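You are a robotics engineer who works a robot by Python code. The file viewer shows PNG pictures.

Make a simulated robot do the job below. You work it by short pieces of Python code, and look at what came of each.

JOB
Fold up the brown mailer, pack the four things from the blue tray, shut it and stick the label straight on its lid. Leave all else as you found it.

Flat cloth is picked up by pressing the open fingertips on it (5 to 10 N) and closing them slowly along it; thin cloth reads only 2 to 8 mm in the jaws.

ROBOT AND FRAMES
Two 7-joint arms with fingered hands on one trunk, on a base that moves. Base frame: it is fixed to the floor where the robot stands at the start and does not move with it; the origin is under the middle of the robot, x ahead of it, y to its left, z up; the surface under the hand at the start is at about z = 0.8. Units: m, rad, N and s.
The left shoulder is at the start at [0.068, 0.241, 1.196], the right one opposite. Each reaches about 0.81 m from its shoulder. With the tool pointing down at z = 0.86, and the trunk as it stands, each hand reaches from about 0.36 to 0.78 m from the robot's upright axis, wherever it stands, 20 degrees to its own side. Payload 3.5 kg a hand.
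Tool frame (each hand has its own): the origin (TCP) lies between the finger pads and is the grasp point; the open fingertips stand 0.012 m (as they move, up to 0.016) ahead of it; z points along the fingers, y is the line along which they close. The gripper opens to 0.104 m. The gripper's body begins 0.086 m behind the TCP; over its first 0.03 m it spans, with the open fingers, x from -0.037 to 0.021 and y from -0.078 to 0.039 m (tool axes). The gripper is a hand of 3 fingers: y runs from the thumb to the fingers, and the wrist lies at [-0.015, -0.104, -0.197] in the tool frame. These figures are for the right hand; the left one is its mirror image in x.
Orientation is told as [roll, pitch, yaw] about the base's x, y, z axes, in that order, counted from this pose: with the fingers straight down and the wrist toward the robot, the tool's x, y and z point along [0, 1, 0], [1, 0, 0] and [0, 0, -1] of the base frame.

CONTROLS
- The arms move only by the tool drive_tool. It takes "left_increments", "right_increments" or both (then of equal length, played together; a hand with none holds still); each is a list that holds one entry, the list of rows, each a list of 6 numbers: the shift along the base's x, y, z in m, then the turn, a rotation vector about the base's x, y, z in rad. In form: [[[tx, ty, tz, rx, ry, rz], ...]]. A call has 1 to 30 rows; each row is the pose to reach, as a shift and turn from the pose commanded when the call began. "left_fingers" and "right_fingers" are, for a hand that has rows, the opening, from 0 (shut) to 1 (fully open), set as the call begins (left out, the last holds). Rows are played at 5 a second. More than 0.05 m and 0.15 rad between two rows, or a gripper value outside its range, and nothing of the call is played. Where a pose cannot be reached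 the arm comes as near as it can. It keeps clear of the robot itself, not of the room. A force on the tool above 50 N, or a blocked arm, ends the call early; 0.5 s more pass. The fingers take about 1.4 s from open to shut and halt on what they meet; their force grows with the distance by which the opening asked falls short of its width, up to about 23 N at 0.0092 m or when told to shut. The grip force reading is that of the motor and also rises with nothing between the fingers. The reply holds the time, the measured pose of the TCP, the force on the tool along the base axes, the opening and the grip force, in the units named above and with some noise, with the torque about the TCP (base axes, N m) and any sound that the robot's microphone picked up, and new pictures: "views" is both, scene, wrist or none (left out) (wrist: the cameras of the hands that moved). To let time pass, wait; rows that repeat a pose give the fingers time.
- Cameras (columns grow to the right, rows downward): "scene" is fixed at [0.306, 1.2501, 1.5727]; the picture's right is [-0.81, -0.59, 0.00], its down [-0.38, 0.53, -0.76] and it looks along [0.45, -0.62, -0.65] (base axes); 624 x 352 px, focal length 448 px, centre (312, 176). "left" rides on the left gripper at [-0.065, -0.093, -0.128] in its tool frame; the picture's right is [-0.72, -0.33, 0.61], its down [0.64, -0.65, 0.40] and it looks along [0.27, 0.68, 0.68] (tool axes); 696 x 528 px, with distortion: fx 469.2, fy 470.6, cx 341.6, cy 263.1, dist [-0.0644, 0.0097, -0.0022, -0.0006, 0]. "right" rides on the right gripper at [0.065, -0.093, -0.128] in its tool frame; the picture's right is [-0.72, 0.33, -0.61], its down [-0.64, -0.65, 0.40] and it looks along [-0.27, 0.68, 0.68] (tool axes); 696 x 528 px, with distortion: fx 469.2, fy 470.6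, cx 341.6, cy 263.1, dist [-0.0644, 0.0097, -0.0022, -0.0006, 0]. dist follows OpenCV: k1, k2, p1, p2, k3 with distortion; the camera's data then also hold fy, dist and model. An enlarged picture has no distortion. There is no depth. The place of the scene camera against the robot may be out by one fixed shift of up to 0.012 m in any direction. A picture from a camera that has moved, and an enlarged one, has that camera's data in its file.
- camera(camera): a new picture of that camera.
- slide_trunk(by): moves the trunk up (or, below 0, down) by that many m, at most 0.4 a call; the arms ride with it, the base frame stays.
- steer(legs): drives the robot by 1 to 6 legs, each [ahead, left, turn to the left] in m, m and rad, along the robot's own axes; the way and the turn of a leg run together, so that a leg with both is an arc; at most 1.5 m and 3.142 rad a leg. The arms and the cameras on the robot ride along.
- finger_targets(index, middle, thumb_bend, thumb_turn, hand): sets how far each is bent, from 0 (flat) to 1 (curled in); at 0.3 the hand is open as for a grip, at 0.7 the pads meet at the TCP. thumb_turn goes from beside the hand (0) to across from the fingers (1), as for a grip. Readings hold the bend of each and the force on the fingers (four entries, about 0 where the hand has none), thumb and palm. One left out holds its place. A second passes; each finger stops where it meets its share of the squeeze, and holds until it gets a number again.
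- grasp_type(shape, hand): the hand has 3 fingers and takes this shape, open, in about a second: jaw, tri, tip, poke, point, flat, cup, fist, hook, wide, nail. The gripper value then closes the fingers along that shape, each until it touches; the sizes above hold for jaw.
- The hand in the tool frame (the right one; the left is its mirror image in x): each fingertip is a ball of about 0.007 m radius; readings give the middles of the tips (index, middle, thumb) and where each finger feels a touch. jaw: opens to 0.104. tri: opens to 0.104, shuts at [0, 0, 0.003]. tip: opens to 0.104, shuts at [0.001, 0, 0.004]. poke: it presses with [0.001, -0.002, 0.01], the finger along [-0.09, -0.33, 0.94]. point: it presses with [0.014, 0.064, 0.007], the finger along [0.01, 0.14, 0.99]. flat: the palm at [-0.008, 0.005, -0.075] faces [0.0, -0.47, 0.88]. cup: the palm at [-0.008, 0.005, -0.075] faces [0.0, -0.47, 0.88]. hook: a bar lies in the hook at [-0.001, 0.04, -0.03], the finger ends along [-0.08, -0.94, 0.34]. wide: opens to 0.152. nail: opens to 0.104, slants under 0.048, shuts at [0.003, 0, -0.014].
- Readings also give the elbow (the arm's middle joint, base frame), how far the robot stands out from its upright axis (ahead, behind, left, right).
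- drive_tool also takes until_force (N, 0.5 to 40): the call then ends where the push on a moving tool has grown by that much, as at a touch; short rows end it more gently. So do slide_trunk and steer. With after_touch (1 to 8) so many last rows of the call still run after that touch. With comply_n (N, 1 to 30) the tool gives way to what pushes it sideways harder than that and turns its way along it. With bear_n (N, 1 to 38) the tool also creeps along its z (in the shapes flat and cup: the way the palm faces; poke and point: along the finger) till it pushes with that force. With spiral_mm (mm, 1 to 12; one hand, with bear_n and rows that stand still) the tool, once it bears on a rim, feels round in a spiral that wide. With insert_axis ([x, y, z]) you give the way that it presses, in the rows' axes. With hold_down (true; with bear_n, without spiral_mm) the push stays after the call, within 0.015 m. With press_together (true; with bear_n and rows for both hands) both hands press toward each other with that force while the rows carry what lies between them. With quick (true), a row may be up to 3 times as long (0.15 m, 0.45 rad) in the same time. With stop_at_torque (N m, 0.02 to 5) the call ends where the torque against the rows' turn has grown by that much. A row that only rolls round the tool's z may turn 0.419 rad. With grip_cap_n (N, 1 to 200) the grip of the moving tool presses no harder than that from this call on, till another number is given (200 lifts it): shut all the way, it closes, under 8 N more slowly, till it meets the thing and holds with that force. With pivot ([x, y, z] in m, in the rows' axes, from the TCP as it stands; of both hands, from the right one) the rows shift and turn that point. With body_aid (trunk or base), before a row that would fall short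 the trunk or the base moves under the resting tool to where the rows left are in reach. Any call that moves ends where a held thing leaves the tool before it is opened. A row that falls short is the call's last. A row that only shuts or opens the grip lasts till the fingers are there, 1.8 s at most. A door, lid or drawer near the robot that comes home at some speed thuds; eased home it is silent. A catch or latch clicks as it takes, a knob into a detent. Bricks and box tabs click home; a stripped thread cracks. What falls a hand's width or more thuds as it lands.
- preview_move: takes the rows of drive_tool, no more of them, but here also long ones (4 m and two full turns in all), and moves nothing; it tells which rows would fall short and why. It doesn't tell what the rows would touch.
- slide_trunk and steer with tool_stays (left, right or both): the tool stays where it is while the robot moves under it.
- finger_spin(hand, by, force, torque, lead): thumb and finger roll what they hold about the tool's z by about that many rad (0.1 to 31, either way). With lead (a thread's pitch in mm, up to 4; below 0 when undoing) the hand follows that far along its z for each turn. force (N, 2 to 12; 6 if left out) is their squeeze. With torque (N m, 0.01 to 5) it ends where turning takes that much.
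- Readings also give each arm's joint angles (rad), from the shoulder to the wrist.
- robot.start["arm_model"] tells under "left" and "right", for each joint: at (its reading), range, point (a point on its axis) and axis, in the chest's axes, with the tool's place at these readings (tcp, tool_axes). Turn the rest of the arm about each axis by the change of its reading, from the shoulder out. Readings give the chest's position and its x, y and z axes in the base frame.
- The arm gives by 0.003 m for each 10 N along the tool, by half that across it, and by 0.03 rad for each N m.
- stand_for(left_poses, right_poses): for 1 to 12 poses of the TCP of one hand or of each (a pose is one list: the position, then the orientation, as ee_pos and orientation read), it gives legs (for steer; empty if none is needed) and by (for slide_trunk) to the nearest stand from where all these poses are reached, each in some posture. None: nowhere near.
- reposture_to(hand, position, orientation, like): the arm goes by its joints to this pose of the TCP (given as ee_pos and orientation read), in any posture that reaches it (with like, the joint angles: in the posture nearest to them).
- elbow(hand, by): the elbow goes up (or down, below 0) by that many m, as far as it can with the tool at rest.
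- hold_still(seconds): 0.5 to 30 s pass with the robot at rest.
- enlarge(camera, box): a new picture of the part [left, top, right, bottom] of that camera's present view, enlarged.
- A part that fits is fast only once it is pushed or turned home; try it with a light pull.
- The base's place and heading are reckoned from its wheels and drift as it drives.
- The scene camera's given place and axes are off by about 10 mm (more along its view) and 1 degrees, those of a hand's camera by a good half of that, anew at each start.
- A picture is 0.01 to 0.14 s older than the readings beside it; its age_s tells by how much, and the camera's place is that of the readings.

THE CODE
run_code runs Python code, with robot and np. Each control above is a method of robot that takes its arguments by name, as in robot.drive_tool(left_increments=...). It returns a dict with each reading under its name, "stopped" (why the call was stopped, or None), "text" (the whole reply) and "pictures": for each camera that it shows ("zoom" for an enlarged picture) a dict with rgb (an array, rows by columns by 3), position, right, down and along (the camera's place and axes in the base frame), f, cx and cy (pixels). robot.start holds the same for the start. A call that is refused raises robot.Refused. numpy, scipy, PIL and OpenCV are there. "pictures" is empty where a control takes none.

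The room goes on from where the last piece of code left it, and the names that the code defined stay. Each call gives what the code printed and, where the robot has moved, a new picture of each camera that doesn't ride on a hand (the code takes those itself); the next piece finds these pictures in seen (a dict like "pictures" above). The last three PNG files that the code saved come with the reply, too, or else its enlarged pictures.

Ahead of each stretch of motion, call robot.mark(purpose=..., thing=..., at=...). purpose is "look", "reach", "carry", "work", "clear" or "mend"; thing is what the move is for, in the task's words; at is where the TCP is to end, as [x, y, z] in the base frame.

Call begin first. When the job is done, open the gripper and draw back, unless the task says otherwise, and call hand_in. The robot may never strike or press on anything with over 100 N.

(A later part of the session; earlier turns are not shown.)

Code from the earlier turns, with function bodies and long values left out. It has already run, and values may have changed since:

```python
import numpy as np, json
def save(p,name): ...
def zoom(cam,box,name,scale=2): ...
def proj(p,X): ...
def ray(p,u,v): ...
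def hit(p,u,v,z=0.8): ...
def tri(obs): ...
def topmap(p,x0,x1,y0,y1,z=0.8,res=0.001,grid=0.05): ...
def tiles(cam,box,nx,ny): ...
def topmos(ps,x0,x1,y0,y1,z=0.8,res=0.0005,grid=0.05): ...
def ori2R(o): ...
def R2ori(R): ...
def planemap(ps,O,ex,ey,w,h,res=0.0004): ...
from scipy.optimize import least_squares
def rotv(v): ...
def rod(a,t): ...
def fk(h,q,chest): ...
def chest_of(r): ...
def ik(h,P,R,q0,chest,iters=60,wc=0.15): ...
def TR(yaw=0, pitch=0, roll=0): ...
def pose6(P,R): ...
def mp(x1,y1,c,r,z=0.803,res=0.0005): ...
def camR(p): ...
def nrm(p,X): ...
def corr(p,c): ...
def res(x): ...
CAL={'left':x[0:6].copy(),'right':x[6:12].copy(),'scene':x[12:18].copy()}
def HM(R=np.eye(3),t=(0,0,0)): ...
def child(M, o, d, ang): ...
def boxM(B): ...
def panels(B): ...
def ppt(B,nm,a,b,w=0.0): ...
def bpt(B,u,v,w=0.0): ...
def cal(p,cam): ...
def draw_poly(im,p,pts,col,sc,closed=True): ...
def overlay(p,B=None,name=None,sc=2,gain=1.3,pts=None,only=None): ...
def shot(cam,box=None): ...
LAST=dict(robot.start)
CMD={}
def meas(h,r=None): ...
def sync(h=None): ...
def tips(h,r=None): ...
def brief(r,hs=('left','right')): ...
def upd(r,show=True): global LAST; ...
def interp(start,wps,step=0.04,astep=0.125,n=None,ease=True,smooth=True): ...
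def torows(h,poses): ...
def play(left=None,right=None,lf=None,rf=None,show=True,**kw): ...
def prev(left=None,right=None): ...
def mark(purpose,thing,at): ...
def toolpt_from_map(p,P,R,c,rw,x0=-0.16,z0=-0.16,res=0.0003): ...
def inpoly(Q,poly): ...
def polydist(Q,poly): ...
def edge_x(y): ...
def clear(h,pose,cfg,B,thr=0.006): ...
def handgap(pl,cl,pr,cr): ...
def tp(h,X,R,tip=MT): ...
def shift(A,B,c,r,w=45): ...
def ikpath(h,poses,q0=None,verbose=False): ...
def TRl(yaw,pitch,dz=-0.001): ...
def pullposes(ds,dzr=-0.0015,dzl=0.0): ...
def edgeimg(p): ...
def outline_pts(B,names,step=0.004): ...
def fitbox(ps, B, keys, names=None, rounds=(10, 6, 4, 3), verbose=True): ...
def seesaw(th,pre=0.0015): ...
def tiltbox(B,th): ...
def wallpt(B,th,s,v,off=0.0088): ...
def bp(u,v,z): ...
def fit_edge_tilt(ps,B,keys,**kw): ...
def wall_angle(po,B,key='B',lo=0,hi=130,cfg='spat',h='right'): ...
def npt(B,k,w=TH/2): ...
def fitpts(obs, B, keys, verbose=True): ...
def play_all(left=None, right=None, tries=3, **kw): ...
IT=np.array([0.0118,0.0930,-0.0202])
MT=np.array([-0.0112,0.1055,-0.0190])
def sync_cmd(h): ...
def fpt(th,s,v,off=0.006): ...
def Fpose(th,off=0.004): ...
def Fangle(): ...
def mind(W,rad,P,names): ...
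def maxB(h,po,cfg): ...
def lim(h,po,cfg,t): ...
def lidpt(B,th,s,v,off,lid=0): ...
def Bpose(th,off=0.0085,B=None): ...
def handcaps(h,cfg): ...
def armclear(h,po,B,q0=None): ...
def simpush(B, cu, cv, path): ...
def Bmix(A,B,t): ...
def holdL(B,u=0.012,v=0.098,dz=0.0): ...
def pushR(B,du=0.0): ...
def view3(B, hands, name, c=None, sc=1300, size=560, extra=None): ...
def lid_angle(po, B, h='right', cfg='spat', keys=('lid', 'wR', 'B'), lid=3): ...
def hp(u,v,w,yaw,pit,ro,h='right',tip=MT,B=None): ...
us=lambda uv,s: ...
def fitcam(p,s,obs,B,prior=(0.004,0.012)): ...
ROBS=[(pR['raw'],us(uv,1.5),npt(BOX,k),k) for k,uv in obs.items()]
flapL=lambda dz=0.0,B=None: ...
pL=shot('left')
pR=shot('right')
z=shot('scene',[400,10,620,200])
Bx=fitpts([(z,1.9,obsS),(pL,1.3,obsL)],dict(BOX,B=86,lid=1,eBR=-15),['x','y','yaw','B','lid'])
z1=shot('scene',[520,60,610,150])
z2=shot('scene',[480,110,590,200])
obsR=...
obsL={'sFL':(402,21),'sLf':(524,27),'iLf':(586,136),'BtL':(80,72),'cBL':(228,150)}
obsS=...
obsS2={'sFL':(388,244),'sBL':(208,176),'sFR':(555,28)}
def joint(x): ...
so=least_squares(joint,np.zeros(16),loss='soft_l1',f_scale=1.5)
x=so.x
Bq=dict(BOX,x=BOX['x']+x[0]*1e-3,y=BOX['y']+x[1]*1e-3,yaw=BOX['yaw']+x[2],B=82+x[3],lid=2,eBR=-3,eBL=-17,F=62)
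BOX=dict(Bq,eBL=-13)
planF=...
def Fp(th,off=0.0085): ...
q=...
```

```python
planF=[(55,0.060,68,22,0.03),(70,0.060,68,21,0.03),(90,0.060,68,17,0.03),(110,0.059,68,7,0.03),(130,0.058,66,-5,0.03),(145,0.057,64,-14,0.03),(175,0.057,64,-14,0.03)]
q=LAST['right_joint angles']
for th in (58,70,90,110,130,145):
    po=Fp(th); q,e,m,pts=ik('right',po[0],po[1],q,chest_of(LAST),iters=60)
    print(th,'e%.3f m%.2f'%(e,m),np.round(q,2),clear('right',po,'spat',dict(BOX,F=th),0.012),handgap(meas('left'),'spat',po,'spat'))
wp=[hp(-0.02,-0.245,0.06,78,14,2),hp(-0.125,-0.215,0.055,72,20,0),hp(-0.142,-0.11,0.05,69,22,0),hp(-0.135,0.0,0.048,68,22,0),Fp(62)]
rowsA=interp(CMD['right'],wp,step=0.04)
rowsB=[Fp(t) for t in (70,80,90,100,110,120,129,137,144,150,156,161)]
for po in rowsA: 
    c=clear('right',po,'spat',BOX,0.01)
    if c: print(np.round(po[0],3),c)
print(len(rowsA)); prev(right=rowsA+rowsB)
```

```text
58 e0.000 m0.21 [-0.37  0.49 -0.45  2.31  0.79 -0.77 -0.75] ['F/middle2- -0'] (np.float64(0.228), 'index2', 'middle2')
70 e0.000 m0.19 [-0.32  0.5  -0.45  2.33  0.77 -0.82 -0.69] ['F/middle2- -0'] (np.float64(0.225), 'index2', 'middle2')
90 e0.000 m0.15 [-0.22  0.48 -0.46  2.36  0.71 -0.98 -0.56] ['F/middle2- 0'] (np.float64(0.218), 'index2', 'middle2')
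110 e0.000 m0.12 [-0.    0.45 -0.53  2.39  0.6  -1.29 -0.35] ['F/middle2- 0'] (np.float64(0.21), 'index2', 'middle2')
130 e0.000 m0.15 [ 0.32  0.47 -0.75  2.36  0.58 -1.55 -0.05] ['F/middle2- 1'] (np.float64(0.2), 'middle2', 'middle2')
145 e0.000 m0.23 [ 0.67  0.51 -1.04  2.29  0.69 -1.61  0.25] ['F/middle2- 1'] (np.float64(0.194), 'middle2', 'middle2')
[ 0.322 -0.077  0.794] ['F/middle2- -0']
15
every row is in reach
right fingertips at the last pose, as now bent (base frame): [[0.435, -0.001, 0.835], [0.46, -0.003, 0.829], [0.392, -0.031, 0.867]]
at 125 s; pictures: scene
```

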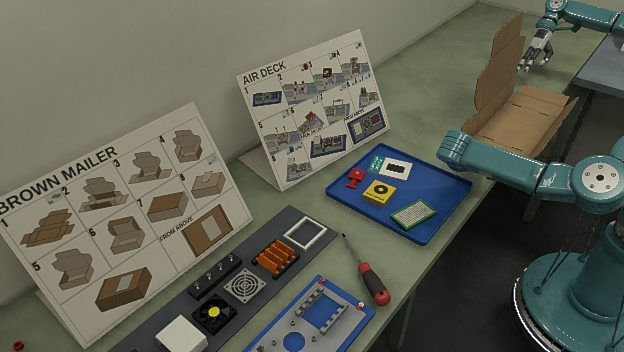

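```python
mark('reach','brown mailer',rowsA[-1][0])
Lp=(CMD['left'][0]+[0,0,-0.011],CMD['left'][1])
r=play_all(right=rowsA,left=interp(CMD['left'],[Lp],n=4),show=False)
mark('work','brown mailer',rowsB[-1][0])
r=play_all(right=rowsB)
print(np.round(tips('right'),4),Fangle())
Bx=dict(BOX,F=142)
z=shot('scene',[440,40,620,200]); overlay(z,Bx,'z.png',1.6); pL=shot('left'); overlay(pL,Bx,'l.png',1.3); pR=shot('right'); overlay(pR,Bx,'r.png',1.3)
```

```text
t 131.7 stopped: None []
  extra: ['left_touch: [[-0.0122, 0.0975, -0.0215], [0.0111, 0.1123, -0.0241], -]', 'right_touch: [-, [-0.01, 0.1149, -0.0197], -]', "right joints allow a turn about the tool's z of: [1.047, -3.665]"]
  left [0.5009, 0.2906, 0.7719] [ -6.9  -5.2 -84.8] F [2.9, 0.4, 20.5] T [-2.13, -0.15, 0.32] w 0.0504 g 10.1 ff [10.3, 10.4, 0.1, 0.0, 0.0, 0.1]
  right [0.3991, -0.0906, 0.8417] [-0.6 11.6 61.4] F [-5.2, -2.6, 9.5] T [0.86, -0.54, 0.33] w 0.0465 g 4.8 ff [0.1, 10.3, 0.0, 0.0, 0.1, 0.1]
[[ 0.4341 -0.0012  0.8436]
 [ 0.4567  0.0028  0.8406]
 [ 0.3912 -0.032   0.8731]] (np.float64(149.5090995118424), np.float64(0.06409917084612403))
at 132 s; pictures: scene, z.png, l.png, r.png
```

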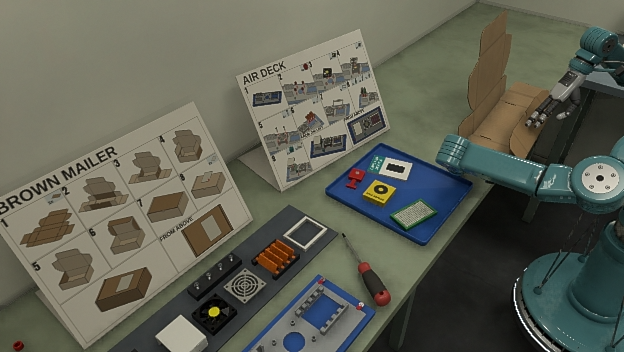

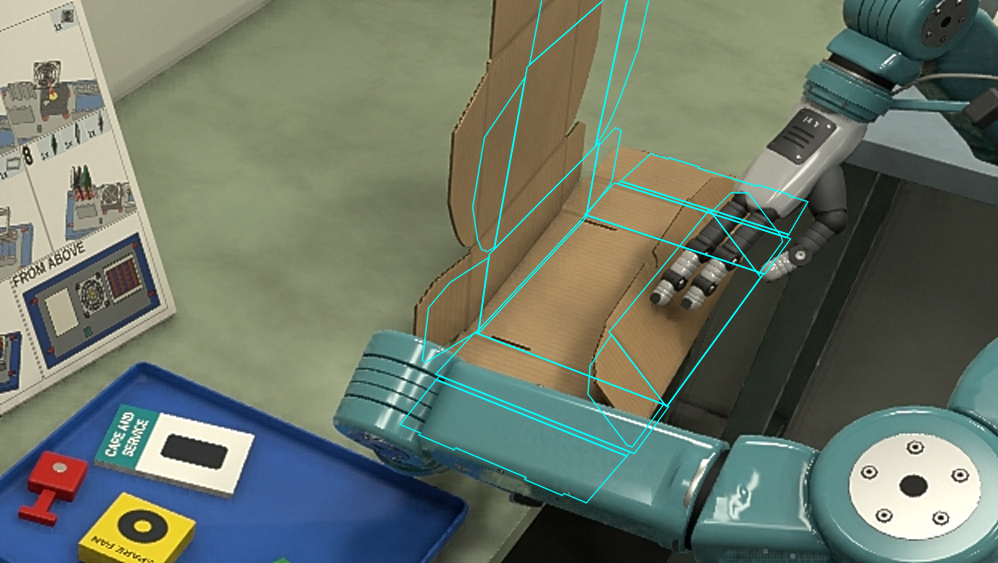

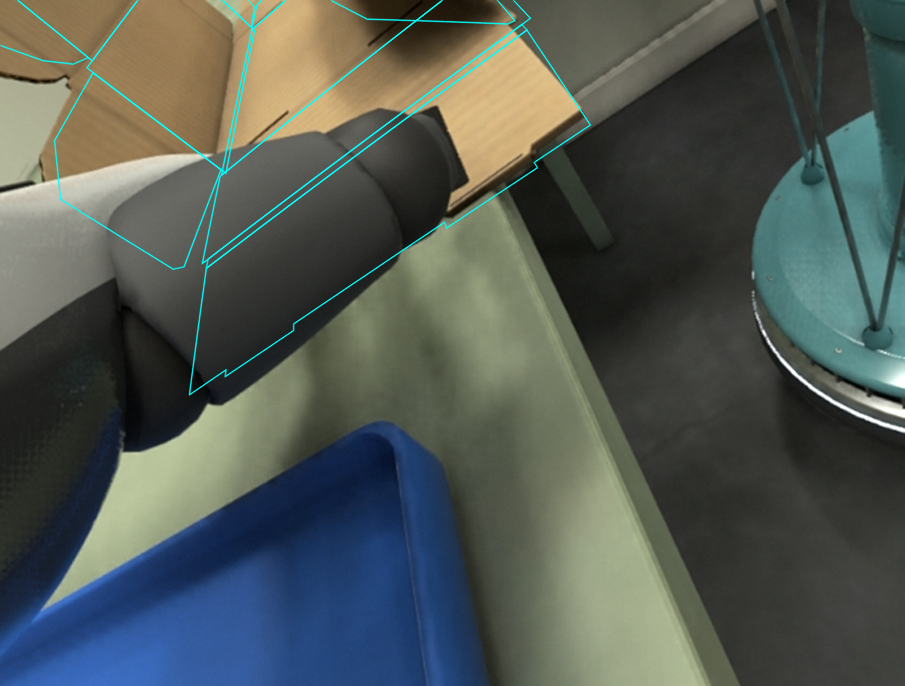

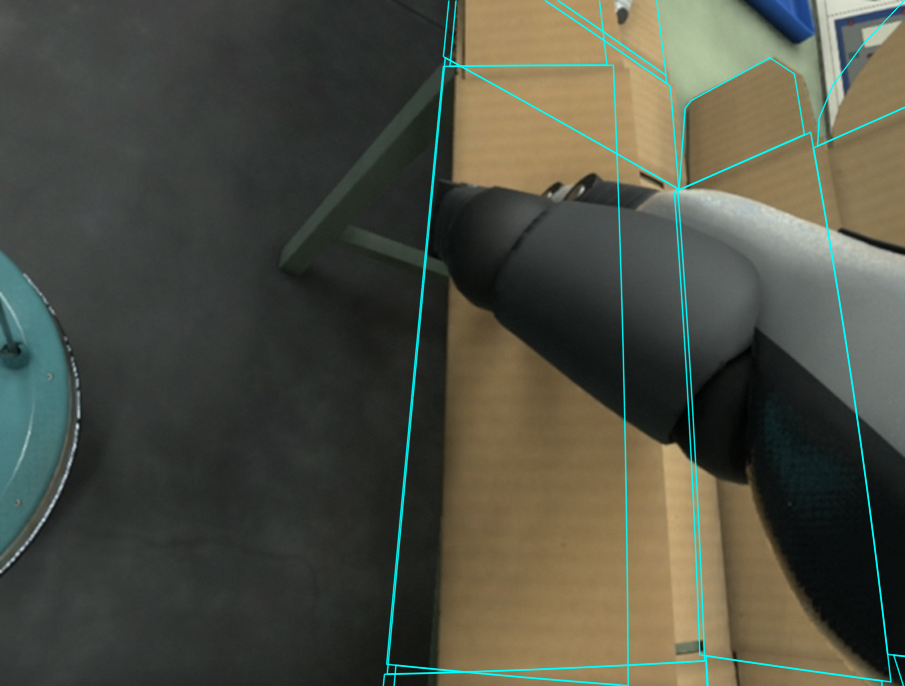

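```python
Bx=dict(BOX,x=BOX['x']+0.014,yaw=0,F=135)
obsL={'iLf':(581,107),'BtL':(67,84)}
obsS={'sBR':(600,226),'sBL':(511,343),'BtL':(472,251),'lidL':(491,63),'iRb':(620,147),'FtL':(607,322)}
Bx=fitpts([(pL,1.3,obsL),(z,1.6,obsS)],Bx,['x','y','yaw','B','F'])
overlay(z,Bx,'z.png',1.6); overlay(pL,Bx,'l.png',1.3); overlay(pR,Bx,'r.png',1.3)
```

```text
{'x': 0.4988, 'y': -0.0347, 'yaw': 0.571, 'B': 79.0267, 'F': 136.7168}
  res {'iLf': 2.5, 'BtL': 0.5, 'sBR': 1.7, 'sBL': 0.7, 'lidL': 0.7, 'iRb': 1.3, 'FtL': 0.9}
at 132 s; pictures: z.png, l.png, r.png
```

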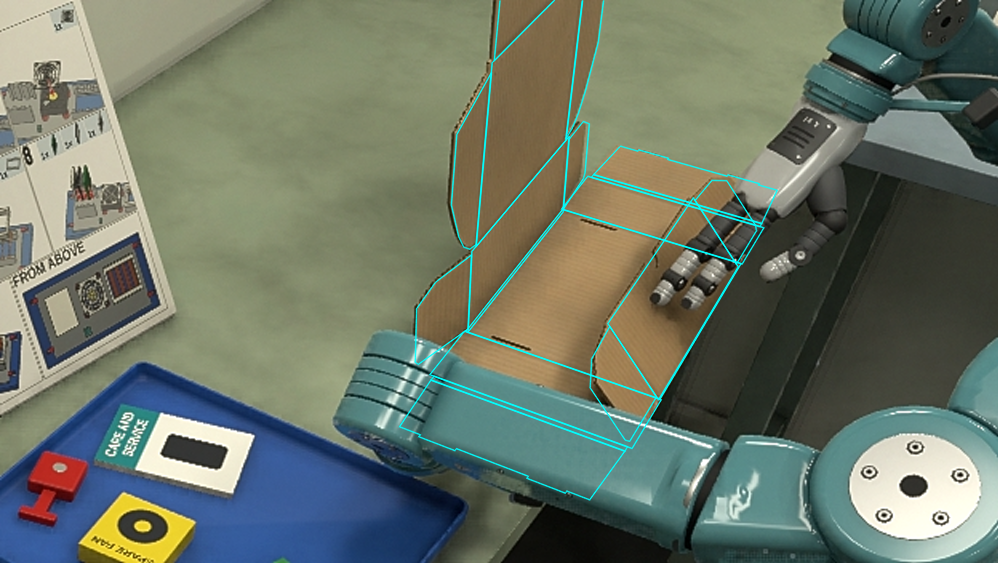

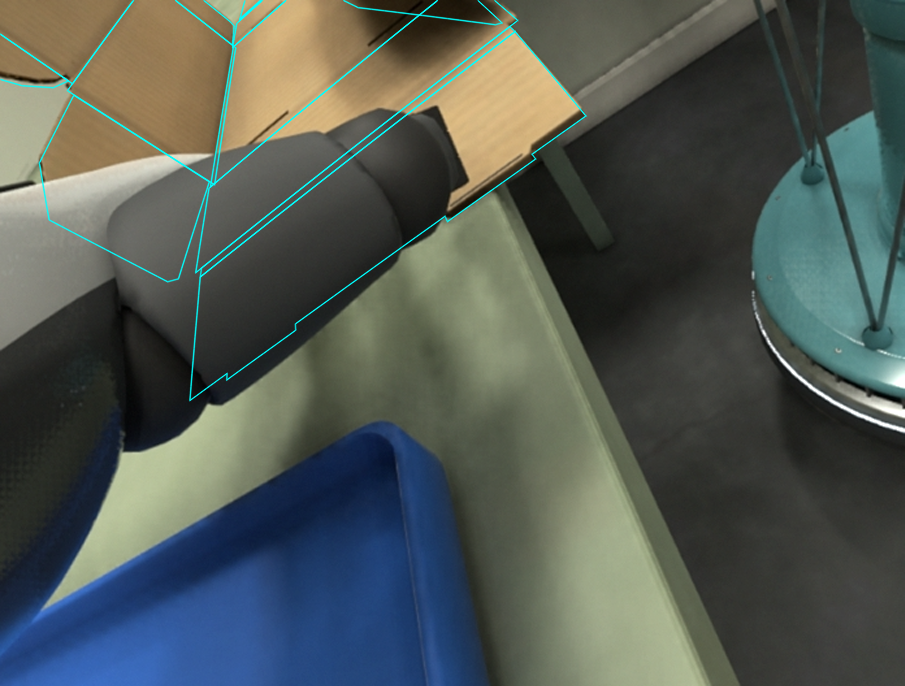

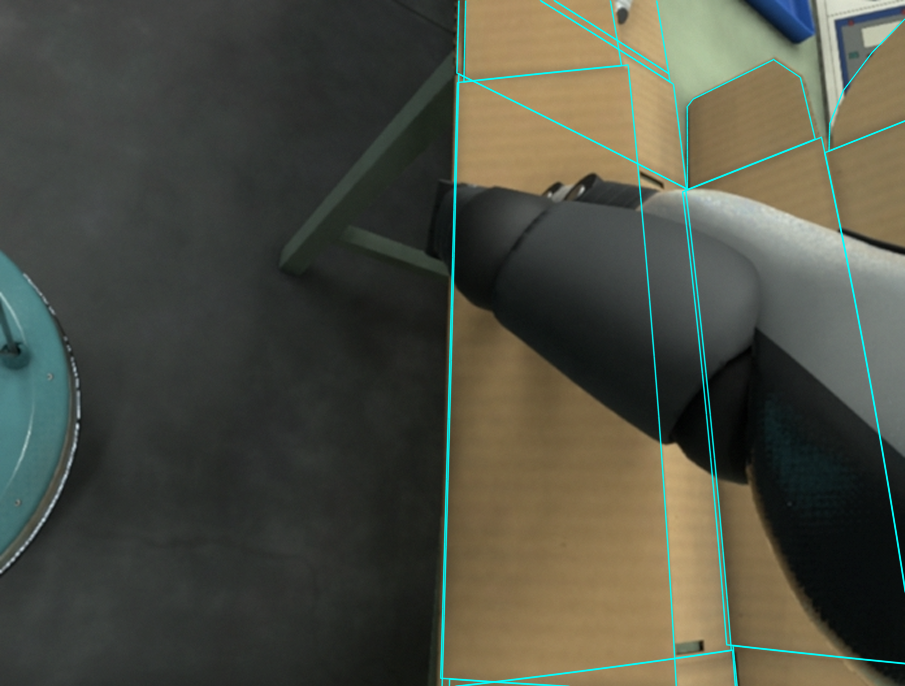

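```python
BOX=dict(Bx)
P,R=CMD['right']
rows=[(P+np.array([0.001,0,-0.006]),R),(P+np.array([0.002,0,-0.012]),R),(P+np.array([0.003,0,-0.017]),R)]
mark('work','brown mailer',rows[-1][0])
r=play_all(right=rows+[rows[-1]]*9)
print(np.round(tips('right'),4),Fangle())
Bx=dict(BOX,F=143)
z=shot('scene',[440,40,620,200]); overlay(z,Bx,'z.png',1.6); pR=shot('right'); overlay(pR,Bx,'r.png',1.3)
```

```text
t 135.0 stopped: None [('left_mean force', [1.81, 2.39, 20.47]), ('right_mean force', [-6.71, -5.14, 14.07])]
  extra: ['left_touch: [[-0.011, 0.0978, -0.0235], [0.0117, 0.113, -0.0252], -]', 'right_touch: [-, [-0.0091, 0.1185, -0.0248], -]', "right joints allow a turn about the tool's z of: [1.222, -3.491]"]
  left [0.4997, 0.2917, 0.771] [ -6.8  -5.2 -84.9] F [-0.5, 3.0, 19.6] T [-2.16, -0.36, 0.17] w 0.0521 g 9.5 ff [6.0, 13.6, 0.0, 0.1, 0.0, 0.0]
  right [0.4027, -0.0896, 0.8264] [-0.7 10.3 61.2] F [-6.3, -4.4, 14.0] T [1.35, -0.88, 0.28] w 0.0465 g 7.1 ff [0.0, 14.2, 0.0, 0.1, 0.1, 0.1]
[[ 0.4379 -0.0004  0.8305]
 [ 0.4624  0.0069  0.8325]
 [ 0.3945 -0.0316  0.8588]] (np.float64(153.46275871662309), np.float64(0.05411537822781109))
at 135 s; pictures: scene, z.png, r.png
```

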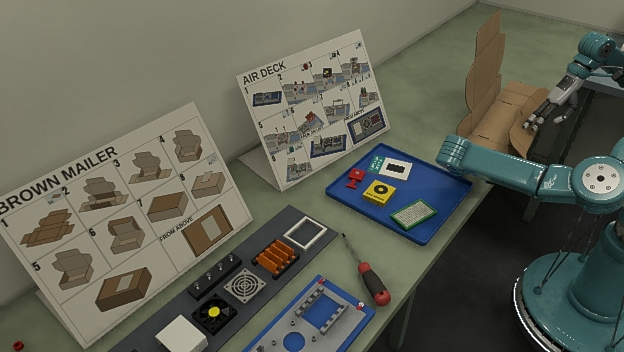

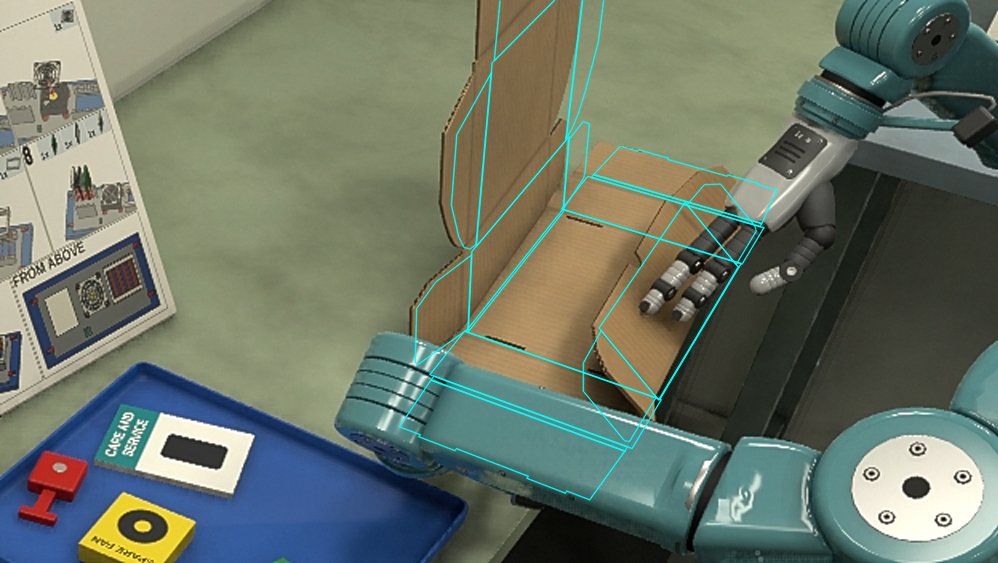

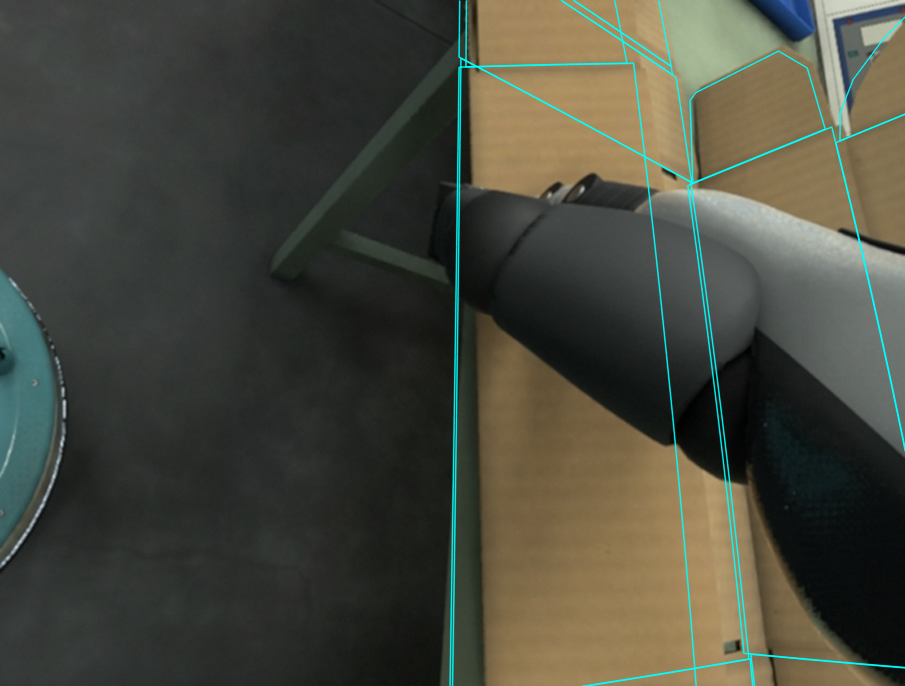

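```python
pL=shot('left')
Bx=dict(BOX,x=BOX['x']+0.007,yaw=2,F=139)
obsS={'sBR':(585,221),'sBL':(505,343),'BtL':(463,251),'lidL':(476,64),'iRb':(597,143),'FtL':(595,326)}
obsR={'cFL':(478,70),'cBL':(700,180)}
Bx=fitpts([(z,1.6,obsS),(pR,1.3,obsR)],Bx,['x','y','yaw','B','F'])
BOX=dict(Bx); print(Fangle())
planF=[(55,0.056,66,22,0.04),(70,0.056,66,21,0.04),(90,0.056,66,17,0.04),(110,0.055,65,7,0.04),(130,0.053,62,-5,0.038),(145,0.051,59,-12,0.036),(175,0.05,59,-14,0.036)]
rows=[Fp(t) for t in (152,142,132,121,110,100,91,83,76,70)]
print(np.round(rows[0][0]-CMD['right'][0],4)); prev(right=rows)
mark('clear','brown mailer',rows[-1][0])
r=play_all(right=interp(CMD['right'],rows,step=0.02,astep=0.12))
Bx=dict(BOX,F=80)
z=shot('scene',[440,40,620,200]); overlay(z,Bx,'z.png',1.6); pL=shot('left'); overlay(pL,Bx,'l.png',1.3); pR=shot('right'); overlay(pR,Bx,'r.png',1.3)
```

```text
{'x': 0.5084, 'y': -0.0335, 'yaw': 2.8559, 'B': 77.8949, 'F': 141.5363}
  res {'sBR': 1.0, 'sBL': 0.7, 'BtL': 1.1, 'lidL': 1.0, 'iRb': 1.6, 'FtL': 1.3, 'cFL': 3.7, 'cBL': 3.1}
(np.float64(149.08753736497454), np.float64(0.0478470750374725))
[0.0078 0.0024 0.0189]
every row is in reach
right fingertips at the last pose, as now bent (base frame): [[0.377, -0.002, 0.851], [0.399, 0.005, 0.862], [0.335, -0.047, 0.85]]
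t 137.1 stopped: None []
  extra: ['left_touch: [[-0.0123, 0.0976, -0.0218], [0.0099, 0.112, -0.0234], -]', "right joints allow a turn about the tool's z of: [0.698, -3.665]"]
  left [0.5026, 0.292, 0.7714] [ -7.   -5.3 -84.7] F [3.2, 2.1, 19.8] T [-2.22, -0.2, 0.41] w 0.0512 g 10.5 ff [6.1, 14.4, 0.1, 0.1, 0.1, 0.1]
  right [0.3595, -0.0795, 0.7994] [ -0.1 -21.4  68.2] F [-0.9, -0.5, -0.7] T [0.02, 0.02, -0.01] w 0.0466 g 0.0 ff [0.0, 0.1, 0.0, 0.1, 0.1, 0.0]
at 137 s; pictures: scene, z.png, l.png, r.png
```

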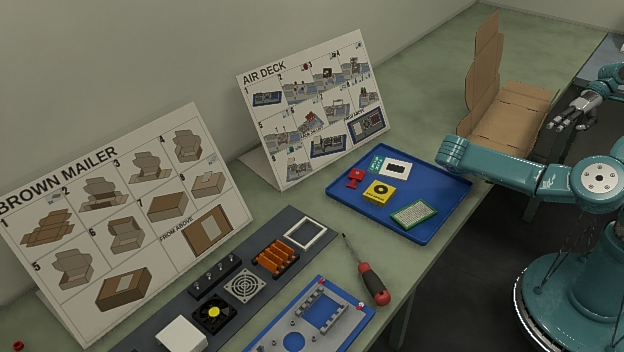

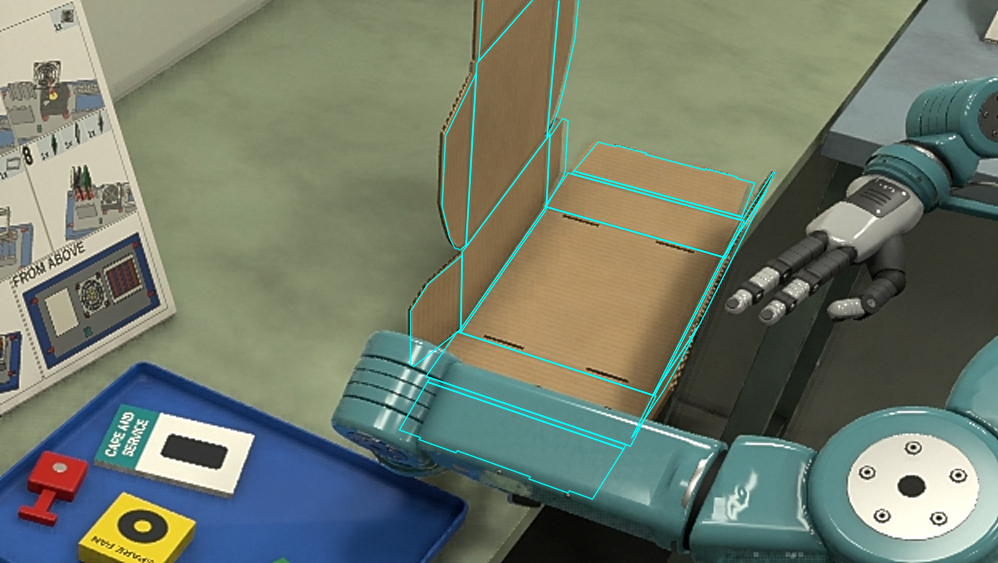

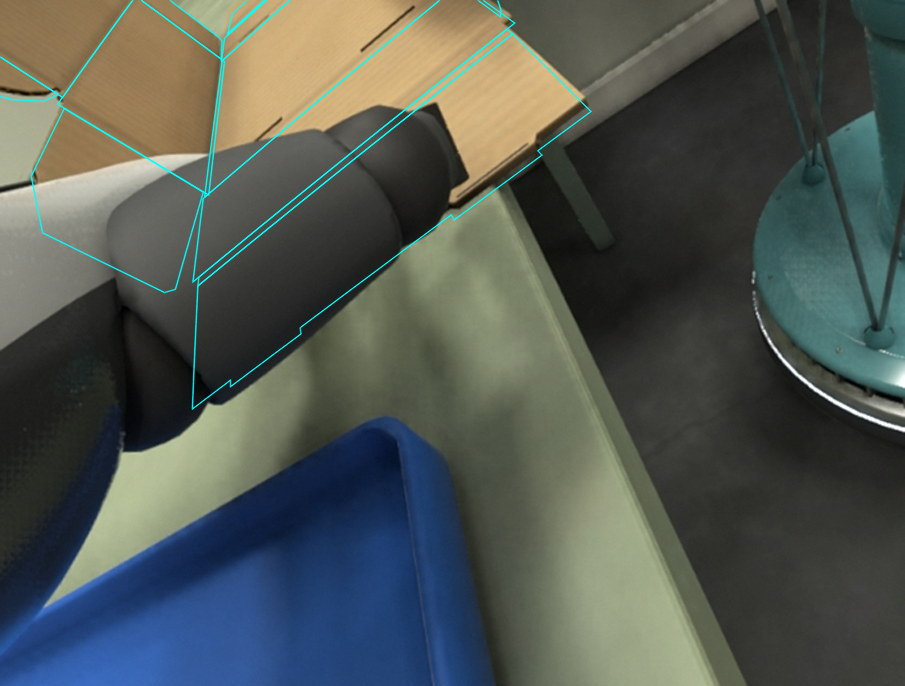

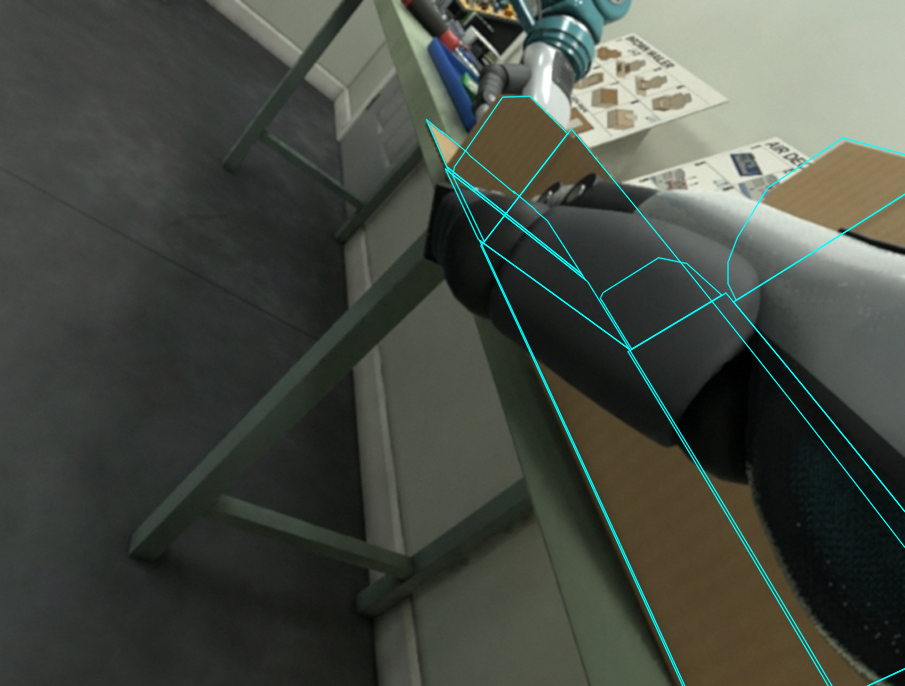

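```python
obsL={'iLf':(584,99),'BtL':(58,97),'sFL':(388,28)}
obsS={'sBR':(581,220),'sBL':(503,342),'sFR':(674,247),'sFL':(607,374),'iRb':(597,142),'iRf':(753,183)}
BOX=fitpts([(pL,1.3,obsL),(z,1.6,obsS)],dict(BOX,F=80),['x','y','yaw','B'])
holdR=lambda dz=0.0,u=0.005,v=-0.015: tp('right',bpt(BOX,u,v,0.0085+dz),TR(76+BOX['yaw'],2,2),MT)
wpR=[hp(-0.112,0.025,0.092,68,16,0),hp(-0.06,0.005,0.105,72,8,1),holdR(0.075),holdR(0.002)]
rowsR=interp(CMD['right'],wpR,step=0.034)
for po in rowsR: print(np.round(po[0],3),clear('right',po,'spat',BOX,0.012))
print(ikpath('right',rowsR),'idx',(holdR()[0]+holdR()[1]@IT)[2])
def ear_angle(po,B,key,h='left',cfg='spat'):
    nm,X,rad=handcaps(h,cfg); W=X@po[1].T+po[0]
    for t in np.arange(178,-20,-2.0):
        M,poly=panels(dict(B,**{key:t}))[key]; Q=(W-M[:3,3])@M[:3,:3]; d=polydist(Q,poly)-rad; i=d.argmin()
        if d[i]<0: return int(t+1),nm[i],np.round(Q[i],3)
    return None
hl=lambda *c: hp(*c,h='left')
wpBL=[hl(0.02,0.226,0.02,-84,4,-8),hl(0.085,0.225,0.028,-83,10,-6),hl(0.135,0.205,0.024,-82,12,-4),hl(0.134,0.168,0.022,-82,12,-4),hl(0.095,0.165,0.022,-83,12,-4),hl(0.058,0.155,0.026,-83,12,-4),hl(0.038,0.128,0.032,-82,12,-4),hl(0.042,0.098,0.036,-80,12,-4)]
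for po in wpBL: print(ear_angle(po,BOX,'eBL'),[c for c in clear('left',po,'spat',BOX,0.01) if 'eBL' not in c],ikpath('left',[po]*3)[0],handgap(po,'spat',holdR(),'spat')[0])
wpFL=[hl(0.025,0.16,0.034,-80,12,-4),hl(-0.03,0.215,0.032,-76,12,-2),hl(-0.10,0.212,0.026,-70,13,0),hl(-0.104,0.178,0.022,-68,13,0),hl(-0.07,0.178,0.022,-70,13,0),hl(-0.04,0.16,0.028,-74,12,0),hl(-0.028,0.128,0.033,-80,12,0),hl(-0.036,0.098,0.036,-86,12,0)]
for po in wpFL: print(ear_angle(po,BOX,'eFL'),[c for c in clear('left',po,'spat',dict(BOX,eBL=70),0.01) if 'eFL' not in c],ikpath('left',[po]*3)[0],handgap(po,'spat',holdR(),'spat')[0])
```

```text
{'x': 0.5098, 'y': -0.034, 'yaw': 2.9355, 'B': 80.8973}
  res {'iLf': 3.6, 'BtL': 1.1, 'sFL': 0.7, 'sBR': 1.4, 'sBL': 0.7, 'sFR': 2.8, 'iRb': 1.5, 'iRf': 1.2}
[ 0.355 -0.088  0.816] ['F/middle2- 9']
[ 0.355 -0.101  0.844] []
[ 0.372 -0.114  0.862] []
[ 0.408 -0.126  0.873] []
[ 0.446 -0.138  0.871] []
[ 0.48  -0.148  0.865] []
[ 0.484 -0.149  0.851] []
[ 0.484 -0.149  0.815] ['F/thumb2+ 7', 'eFR/thumb1+ 9']
[ 0.484 -0.149  0.789] ['base/middle2+ 3', 'F/thumb2+ 2', 'eFR/thumb1+ 3', 'TABLE/middle2 6']
('err 0.0000 margin 0.10 elbow z 0.939', array([ 0.51,  0.6 , -0.67,  1.82,  1.17, -1.21, -0.72])) idx 0.811064494169432
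None [] err 0.0000 margin 0.58 elbow z 1.016 0.227
None [] err 0.0000 margin 0.52 elbow z 1.013 0.239
None [] err 0.0000 margin 0.53 elbow z 1.022 0.239
(-11, 'index1', array([ 0.075, -0.035, -0.007])) [] err 0.0000 margin 0.59 elbow z 1.010 0.205
(23, 'index2', array([ 0.056, -0.02 , -0.008])) [] err 0.0000 margin 0.62 elbow z 0.995 0.187
(55, 'index2', array([ 0.067, -0.018, -0.007])) [] err 0.0000 margin 0.68 elbow z 0.987 0.164
(91, 'middle2', array([ 0.047, -0.026, -0.007])) [] err 0.0000 margin 0.75 elbow z 0.982 0.134
(127, 'middle2', array([ 0.049, -0.031, -0.007])) [] err 0.0000 margin 0.80 elbow z 0.975 0.107
None ['eBL/middle2- 8'] err 0.0000 margin 0.77 elbow z 0.991 0.163
None [] err 0.0000 margin 0.72 elbow z 1.026 0.219
None [] err 0.0000 margin 0.46 elbow z 1.057 0.233
(-11, 'middle2', array([ 0.06 ,  0.027, -0.007])) [] err 0.0000 margin 0.37 elbow z 1.057 0.203
(21, 'middle2', array([ 0.058,  0.021, -0.007])) [] err 0.0000 margin 0.47 elbow z 1.036 0.192
(57, 'middle2', array([ 0.058,  0.022, -0.007])) [] err 0.0000 margin 0.54 elbow z 1.014 0.167
(91, 'middle2', array([ 0.057,  0.025, -0.007])) [] err 0.0000 margin 0.61 elbow z 0.993 0.134
(131, 'index2', array([ 0.027,  0.031, -0.008])) [] err 0.0000 margin 0.63 elbow z 0.982 0.109
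at 137 s; pictures: none, as the robot has not moved
```

```python
holdR=lambda dz=0.0,u=0.018,v=-0.015: tp('right',bpt(BOX,u,v,0.0085+dz),TR(82+BOX['yaw'],2,4),MT)
wpR=[hp(-0.114,0.025,0.092,70,16,0),hp(-0.055,0.005,0.108,76,8,2),holdR(0.075),holdR(0.012)]
rowsR=interp(CMD['right'],wpR,step=0.038)
print([clear('right',po,'spat',BOX,0.012) for po in rowsR+[holdR(-0.01)]])
mark('reach','brown mailer',holdR()[0])
r=play(right=rowsR,show=False)
r=play(right=[holdR(0.003)]+[holdR(0.0)]*7,bear_n=18,hold_down=True,insert_axis=[0,0,-1])
print(sync_cmd('right'),np.round(tips('right'),4))
```

```text
[['F/middle2- 10'], [], [], [], [], [], [], [], [], ['base/index2+ -7', 'TABLE/middle2 -6']]
t 141.5 stopped: None [('left_mean force', [0.86, 2.11, 20.39]), ('right_mean force', [-1.08, -5.31, 12.06])]
  extra: ['left_touch: [[-0.0116, 0.0976, -0.0222], [0.0104, 0.1125, -0.0236], -]', 'right_still pressing with: 18', 'right_touch: [[0.0124, 0.0944, -0.0192], [-0.0099, 0.1087, -0.0187], -]', "right joints allow a turn about the tool's z of: [2.094, -2.443]"]
  left [0.5001, 0.2909, 0.7699] [ -7.   -5.3 -84.9] F [2.3, 2.2, 19.2] T [-2.04, -0.28, 0.28] w 0.0513 g 9.4 ff [5.8, 13.0, 0.0, 0.0, 0.1, 0.0]
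  right [0.5103, -0.1509, 0.7739] [ 3.5 -5.9 84.5] F [-2.0, -6.6, 14.1] T [1.65, -0.18, 0.12] w 0.0482 g 7.5 ff [7.0, 7.8, 0.0, 0.0, 0.0, 0.0]
[-0.0004 -0.0004 -0.0078] [[ 0.5078 -0.0574  0.8078]
 [ 0.5309 -0.0464  0.8072]
 [ 0.4818 -0.1123  0.8206]]
at 142 s; pictures: scene
```

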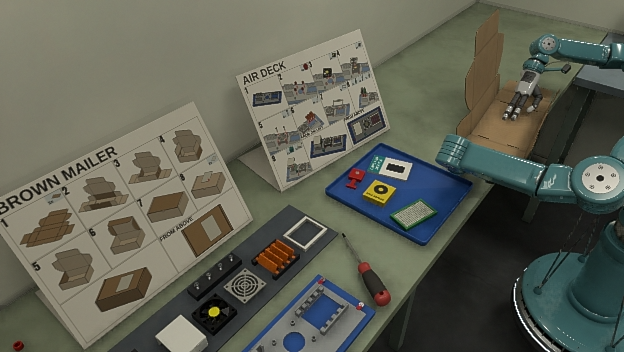

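```python
sync_cmd('left')
wp1=[hl(0.02,0.226,0.018,-84,4,-8),hl(0.085,0.226,0.028,-83,10,-6),hl(0.135,0.207,0.024,-82,12,-4),hl(0.136,0.170,0.022,-82,12,-4)]
wp2=[hl(0.095,0.165,0.022,-83,12,-4),hl(0.058,0.155,0.026,-83,12,-4),hl(0.038,0.128,0.031,-82,12,-4),hl(0.042,0.098,0.035,-80,12,-4),hl(0.050,0.086,0.036,-78,12,-4)]
rows=interp(CMD['left'],wp1,step=0.036); mark('reach','brown mailer',rows[-1][0]); r=play_all(left=rows,show=False)
rows=interp(CMD['left'],wp2,step=0.02); mark('work','brown mailer',rows[-1][0]); r=play_all(left=rows)
Bx=dict(BOX,eBL=135)
z=shot('scene',[420,40,600,200]); overlay(z,Bx,'z.png',1.6); pL=shot('left'); overlay(pL,Bx,'l.png',1.3); pR=shot('right'); overlay(pR,Bx,'r.png',1.3)
```

```text
t 146.3 stopped: None []
  extra: ['left_touch: [-, [0.0189, 0.1194, -0.0292], -]', 'right_still pressing with: 18', 'right_touch: [[0.0127, 0.098, -0.0231], [-0.0086, 0.1105, -0.0227], -]', "left joints allow a turn about the tool's z of: [2.443, -2.618]"]
  left [0.5174, 0.1467, 0.7962] [ -4.4 -12.  -75. ] F [-1.2, -0.2, 0.4] T [-0.02, -0.05, -0.08] w 0.0508 g 0.6 ff [0.0, 0.6, 0.0, 0.0, 0.0, 0.1]
  right [0.5128, -0.1497, 0.77] [ 3.6 -6.5 84.4] F [-1.5, -5.1, 17.4] T [1.9, -0.19, 0.09] w 0.049 g 8.6 ff [9.0, 8.3, 0.0, 0.0, 0.1, 0.1]
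at 146 s; pictures: scene, z.png, l.png, r.png
```

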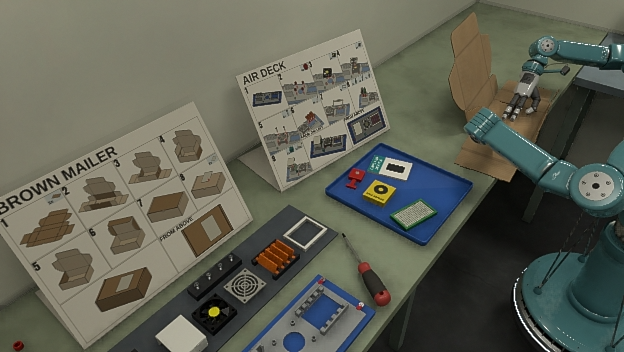

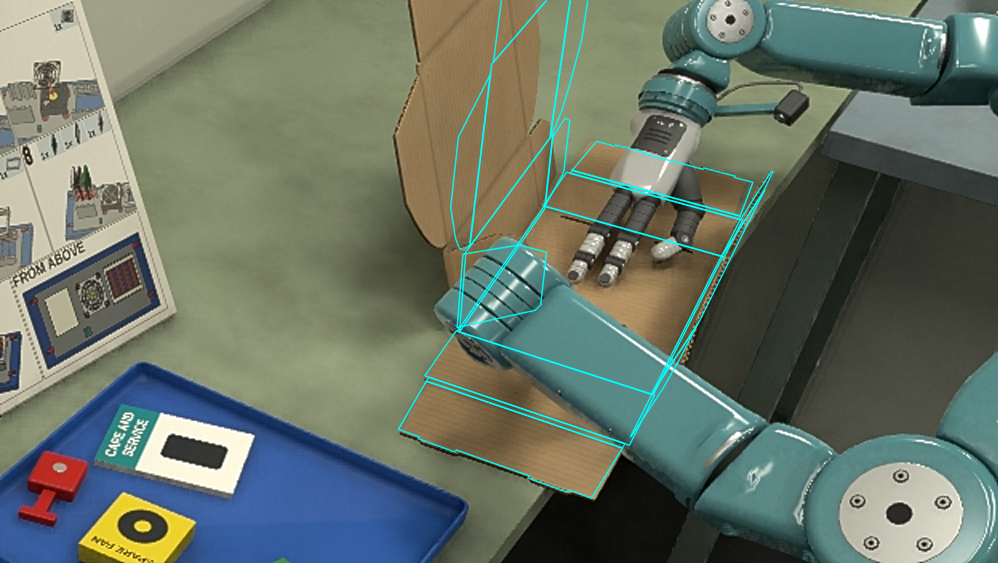

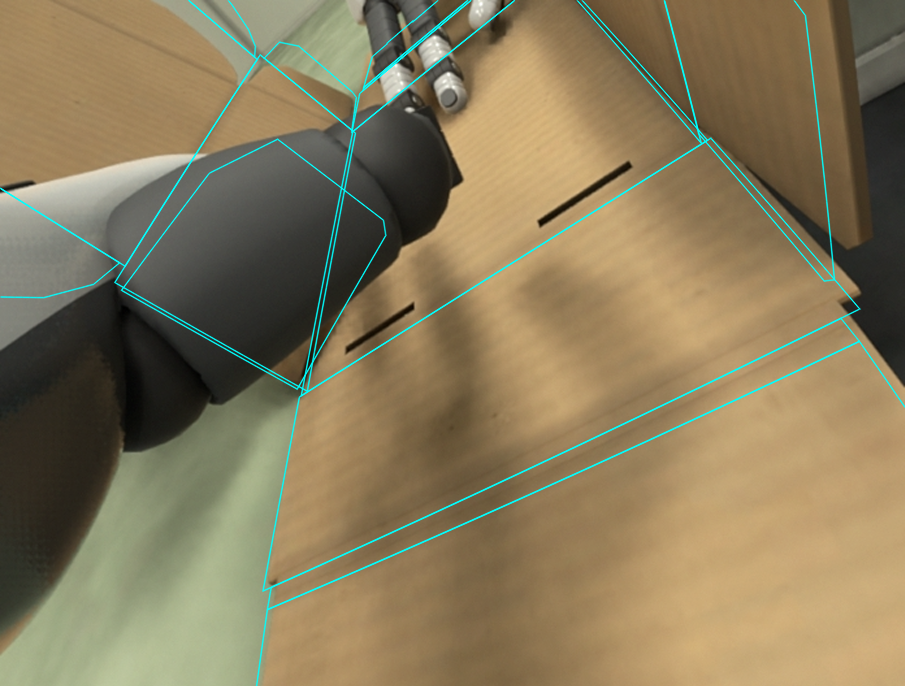

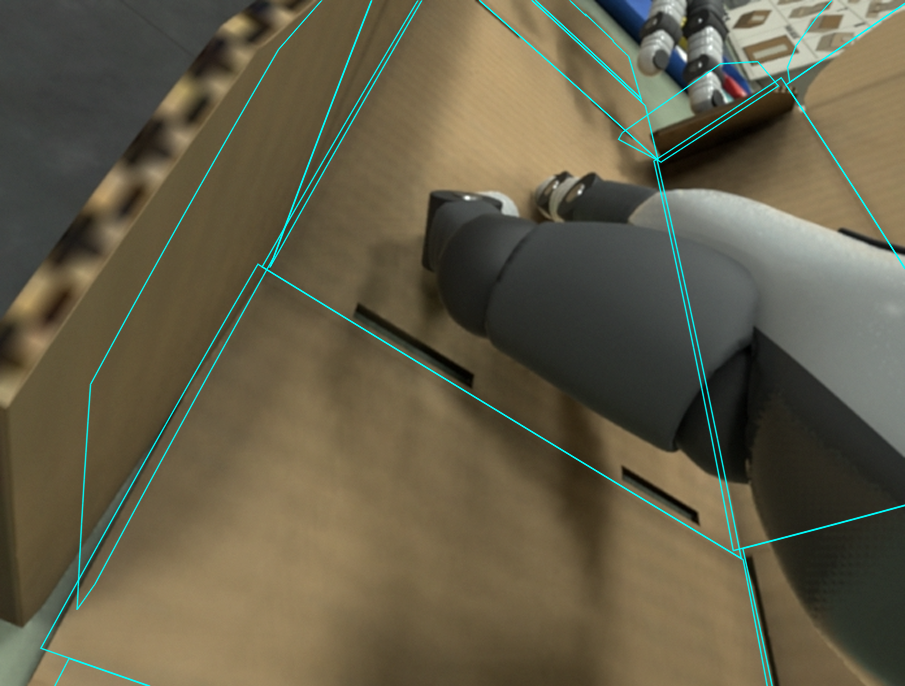

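```python
wp1=[hl(0.036,0.112,0.035,-80,12,-4),hl(0.018,0.165,0.034,-80,12,-4),hl(-0.03,0.216,0.032,-76,12,-2),hl(-0.108,0.214,0.026,-70,13,0),hl(-0.113,0.178,0.022,-68,13,0)]
wp2=[hl(-0.07,0.178,0.022,-70,13,0),hl(-0.04,0.16,0.027,-74,12,0),hl(-0.028,0.128,0.031,-80,12,0),hl(-0.034,0.098,0.034,-87,12,0),hl(-0.041,0.084,0.035,-92,12,0)]
rows=interp(CMD['left'],wp1,step=0.032); mark('reach','brown mailer',rows[-1][0]); r=play_all(left=rows,show=False)
rows=interp(CMD['left'],wp2,step=0.02); mark('work','brown mailer',rows[-1][0]); r=play_all(left=rows)
Bx=dict(BOX,eBL=78,eFL=138,F=72,B=76)
z=shot('scene',[420,40,600,200]); overlay(z,Bx,'z.png',1.6); pL=shot('left'); overlay(pL,Bx,'l.png',1.3); pR=shot('right'); overlay(pR,Bx,'r.png',1.3)
```

```text
t 151.4 stopped: None []
  extra: ['left_touch: [[-0.0171, 0.104, -0.0236], -, -]', 'right_still pressing with: 18', 'right_touch: [[0.0127, 0.0982, -0.023], [-0.0096, 0.1105, -0.0232], -]', "left joints allow a turn about the tool's z of: [2.618, -2.269]"]
  left [0.4534, 0.1464, 0.7947] [ -0.4 -12.  -89.3] F [1.8, 1.1, -0.1] T [-0.01, 0.01, 0.07] w 0.0503 g 0.7 ff [1.0, 0.0, 0.1, 0.0, 0.0, 0.0]
  right [0.5129, -0.1495, 0.7699] [ 3.6 -6.3 84.4] F [-1.9, -4.6, 16.8] T [1.87, -0.17, 0.1] w 0.049 g 8.2 ff [8.7, 8.4, 0.1, 0.0, 0.1, 0.0]
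at 152 s; pictures: scene, z.png, l.png, r.png
```

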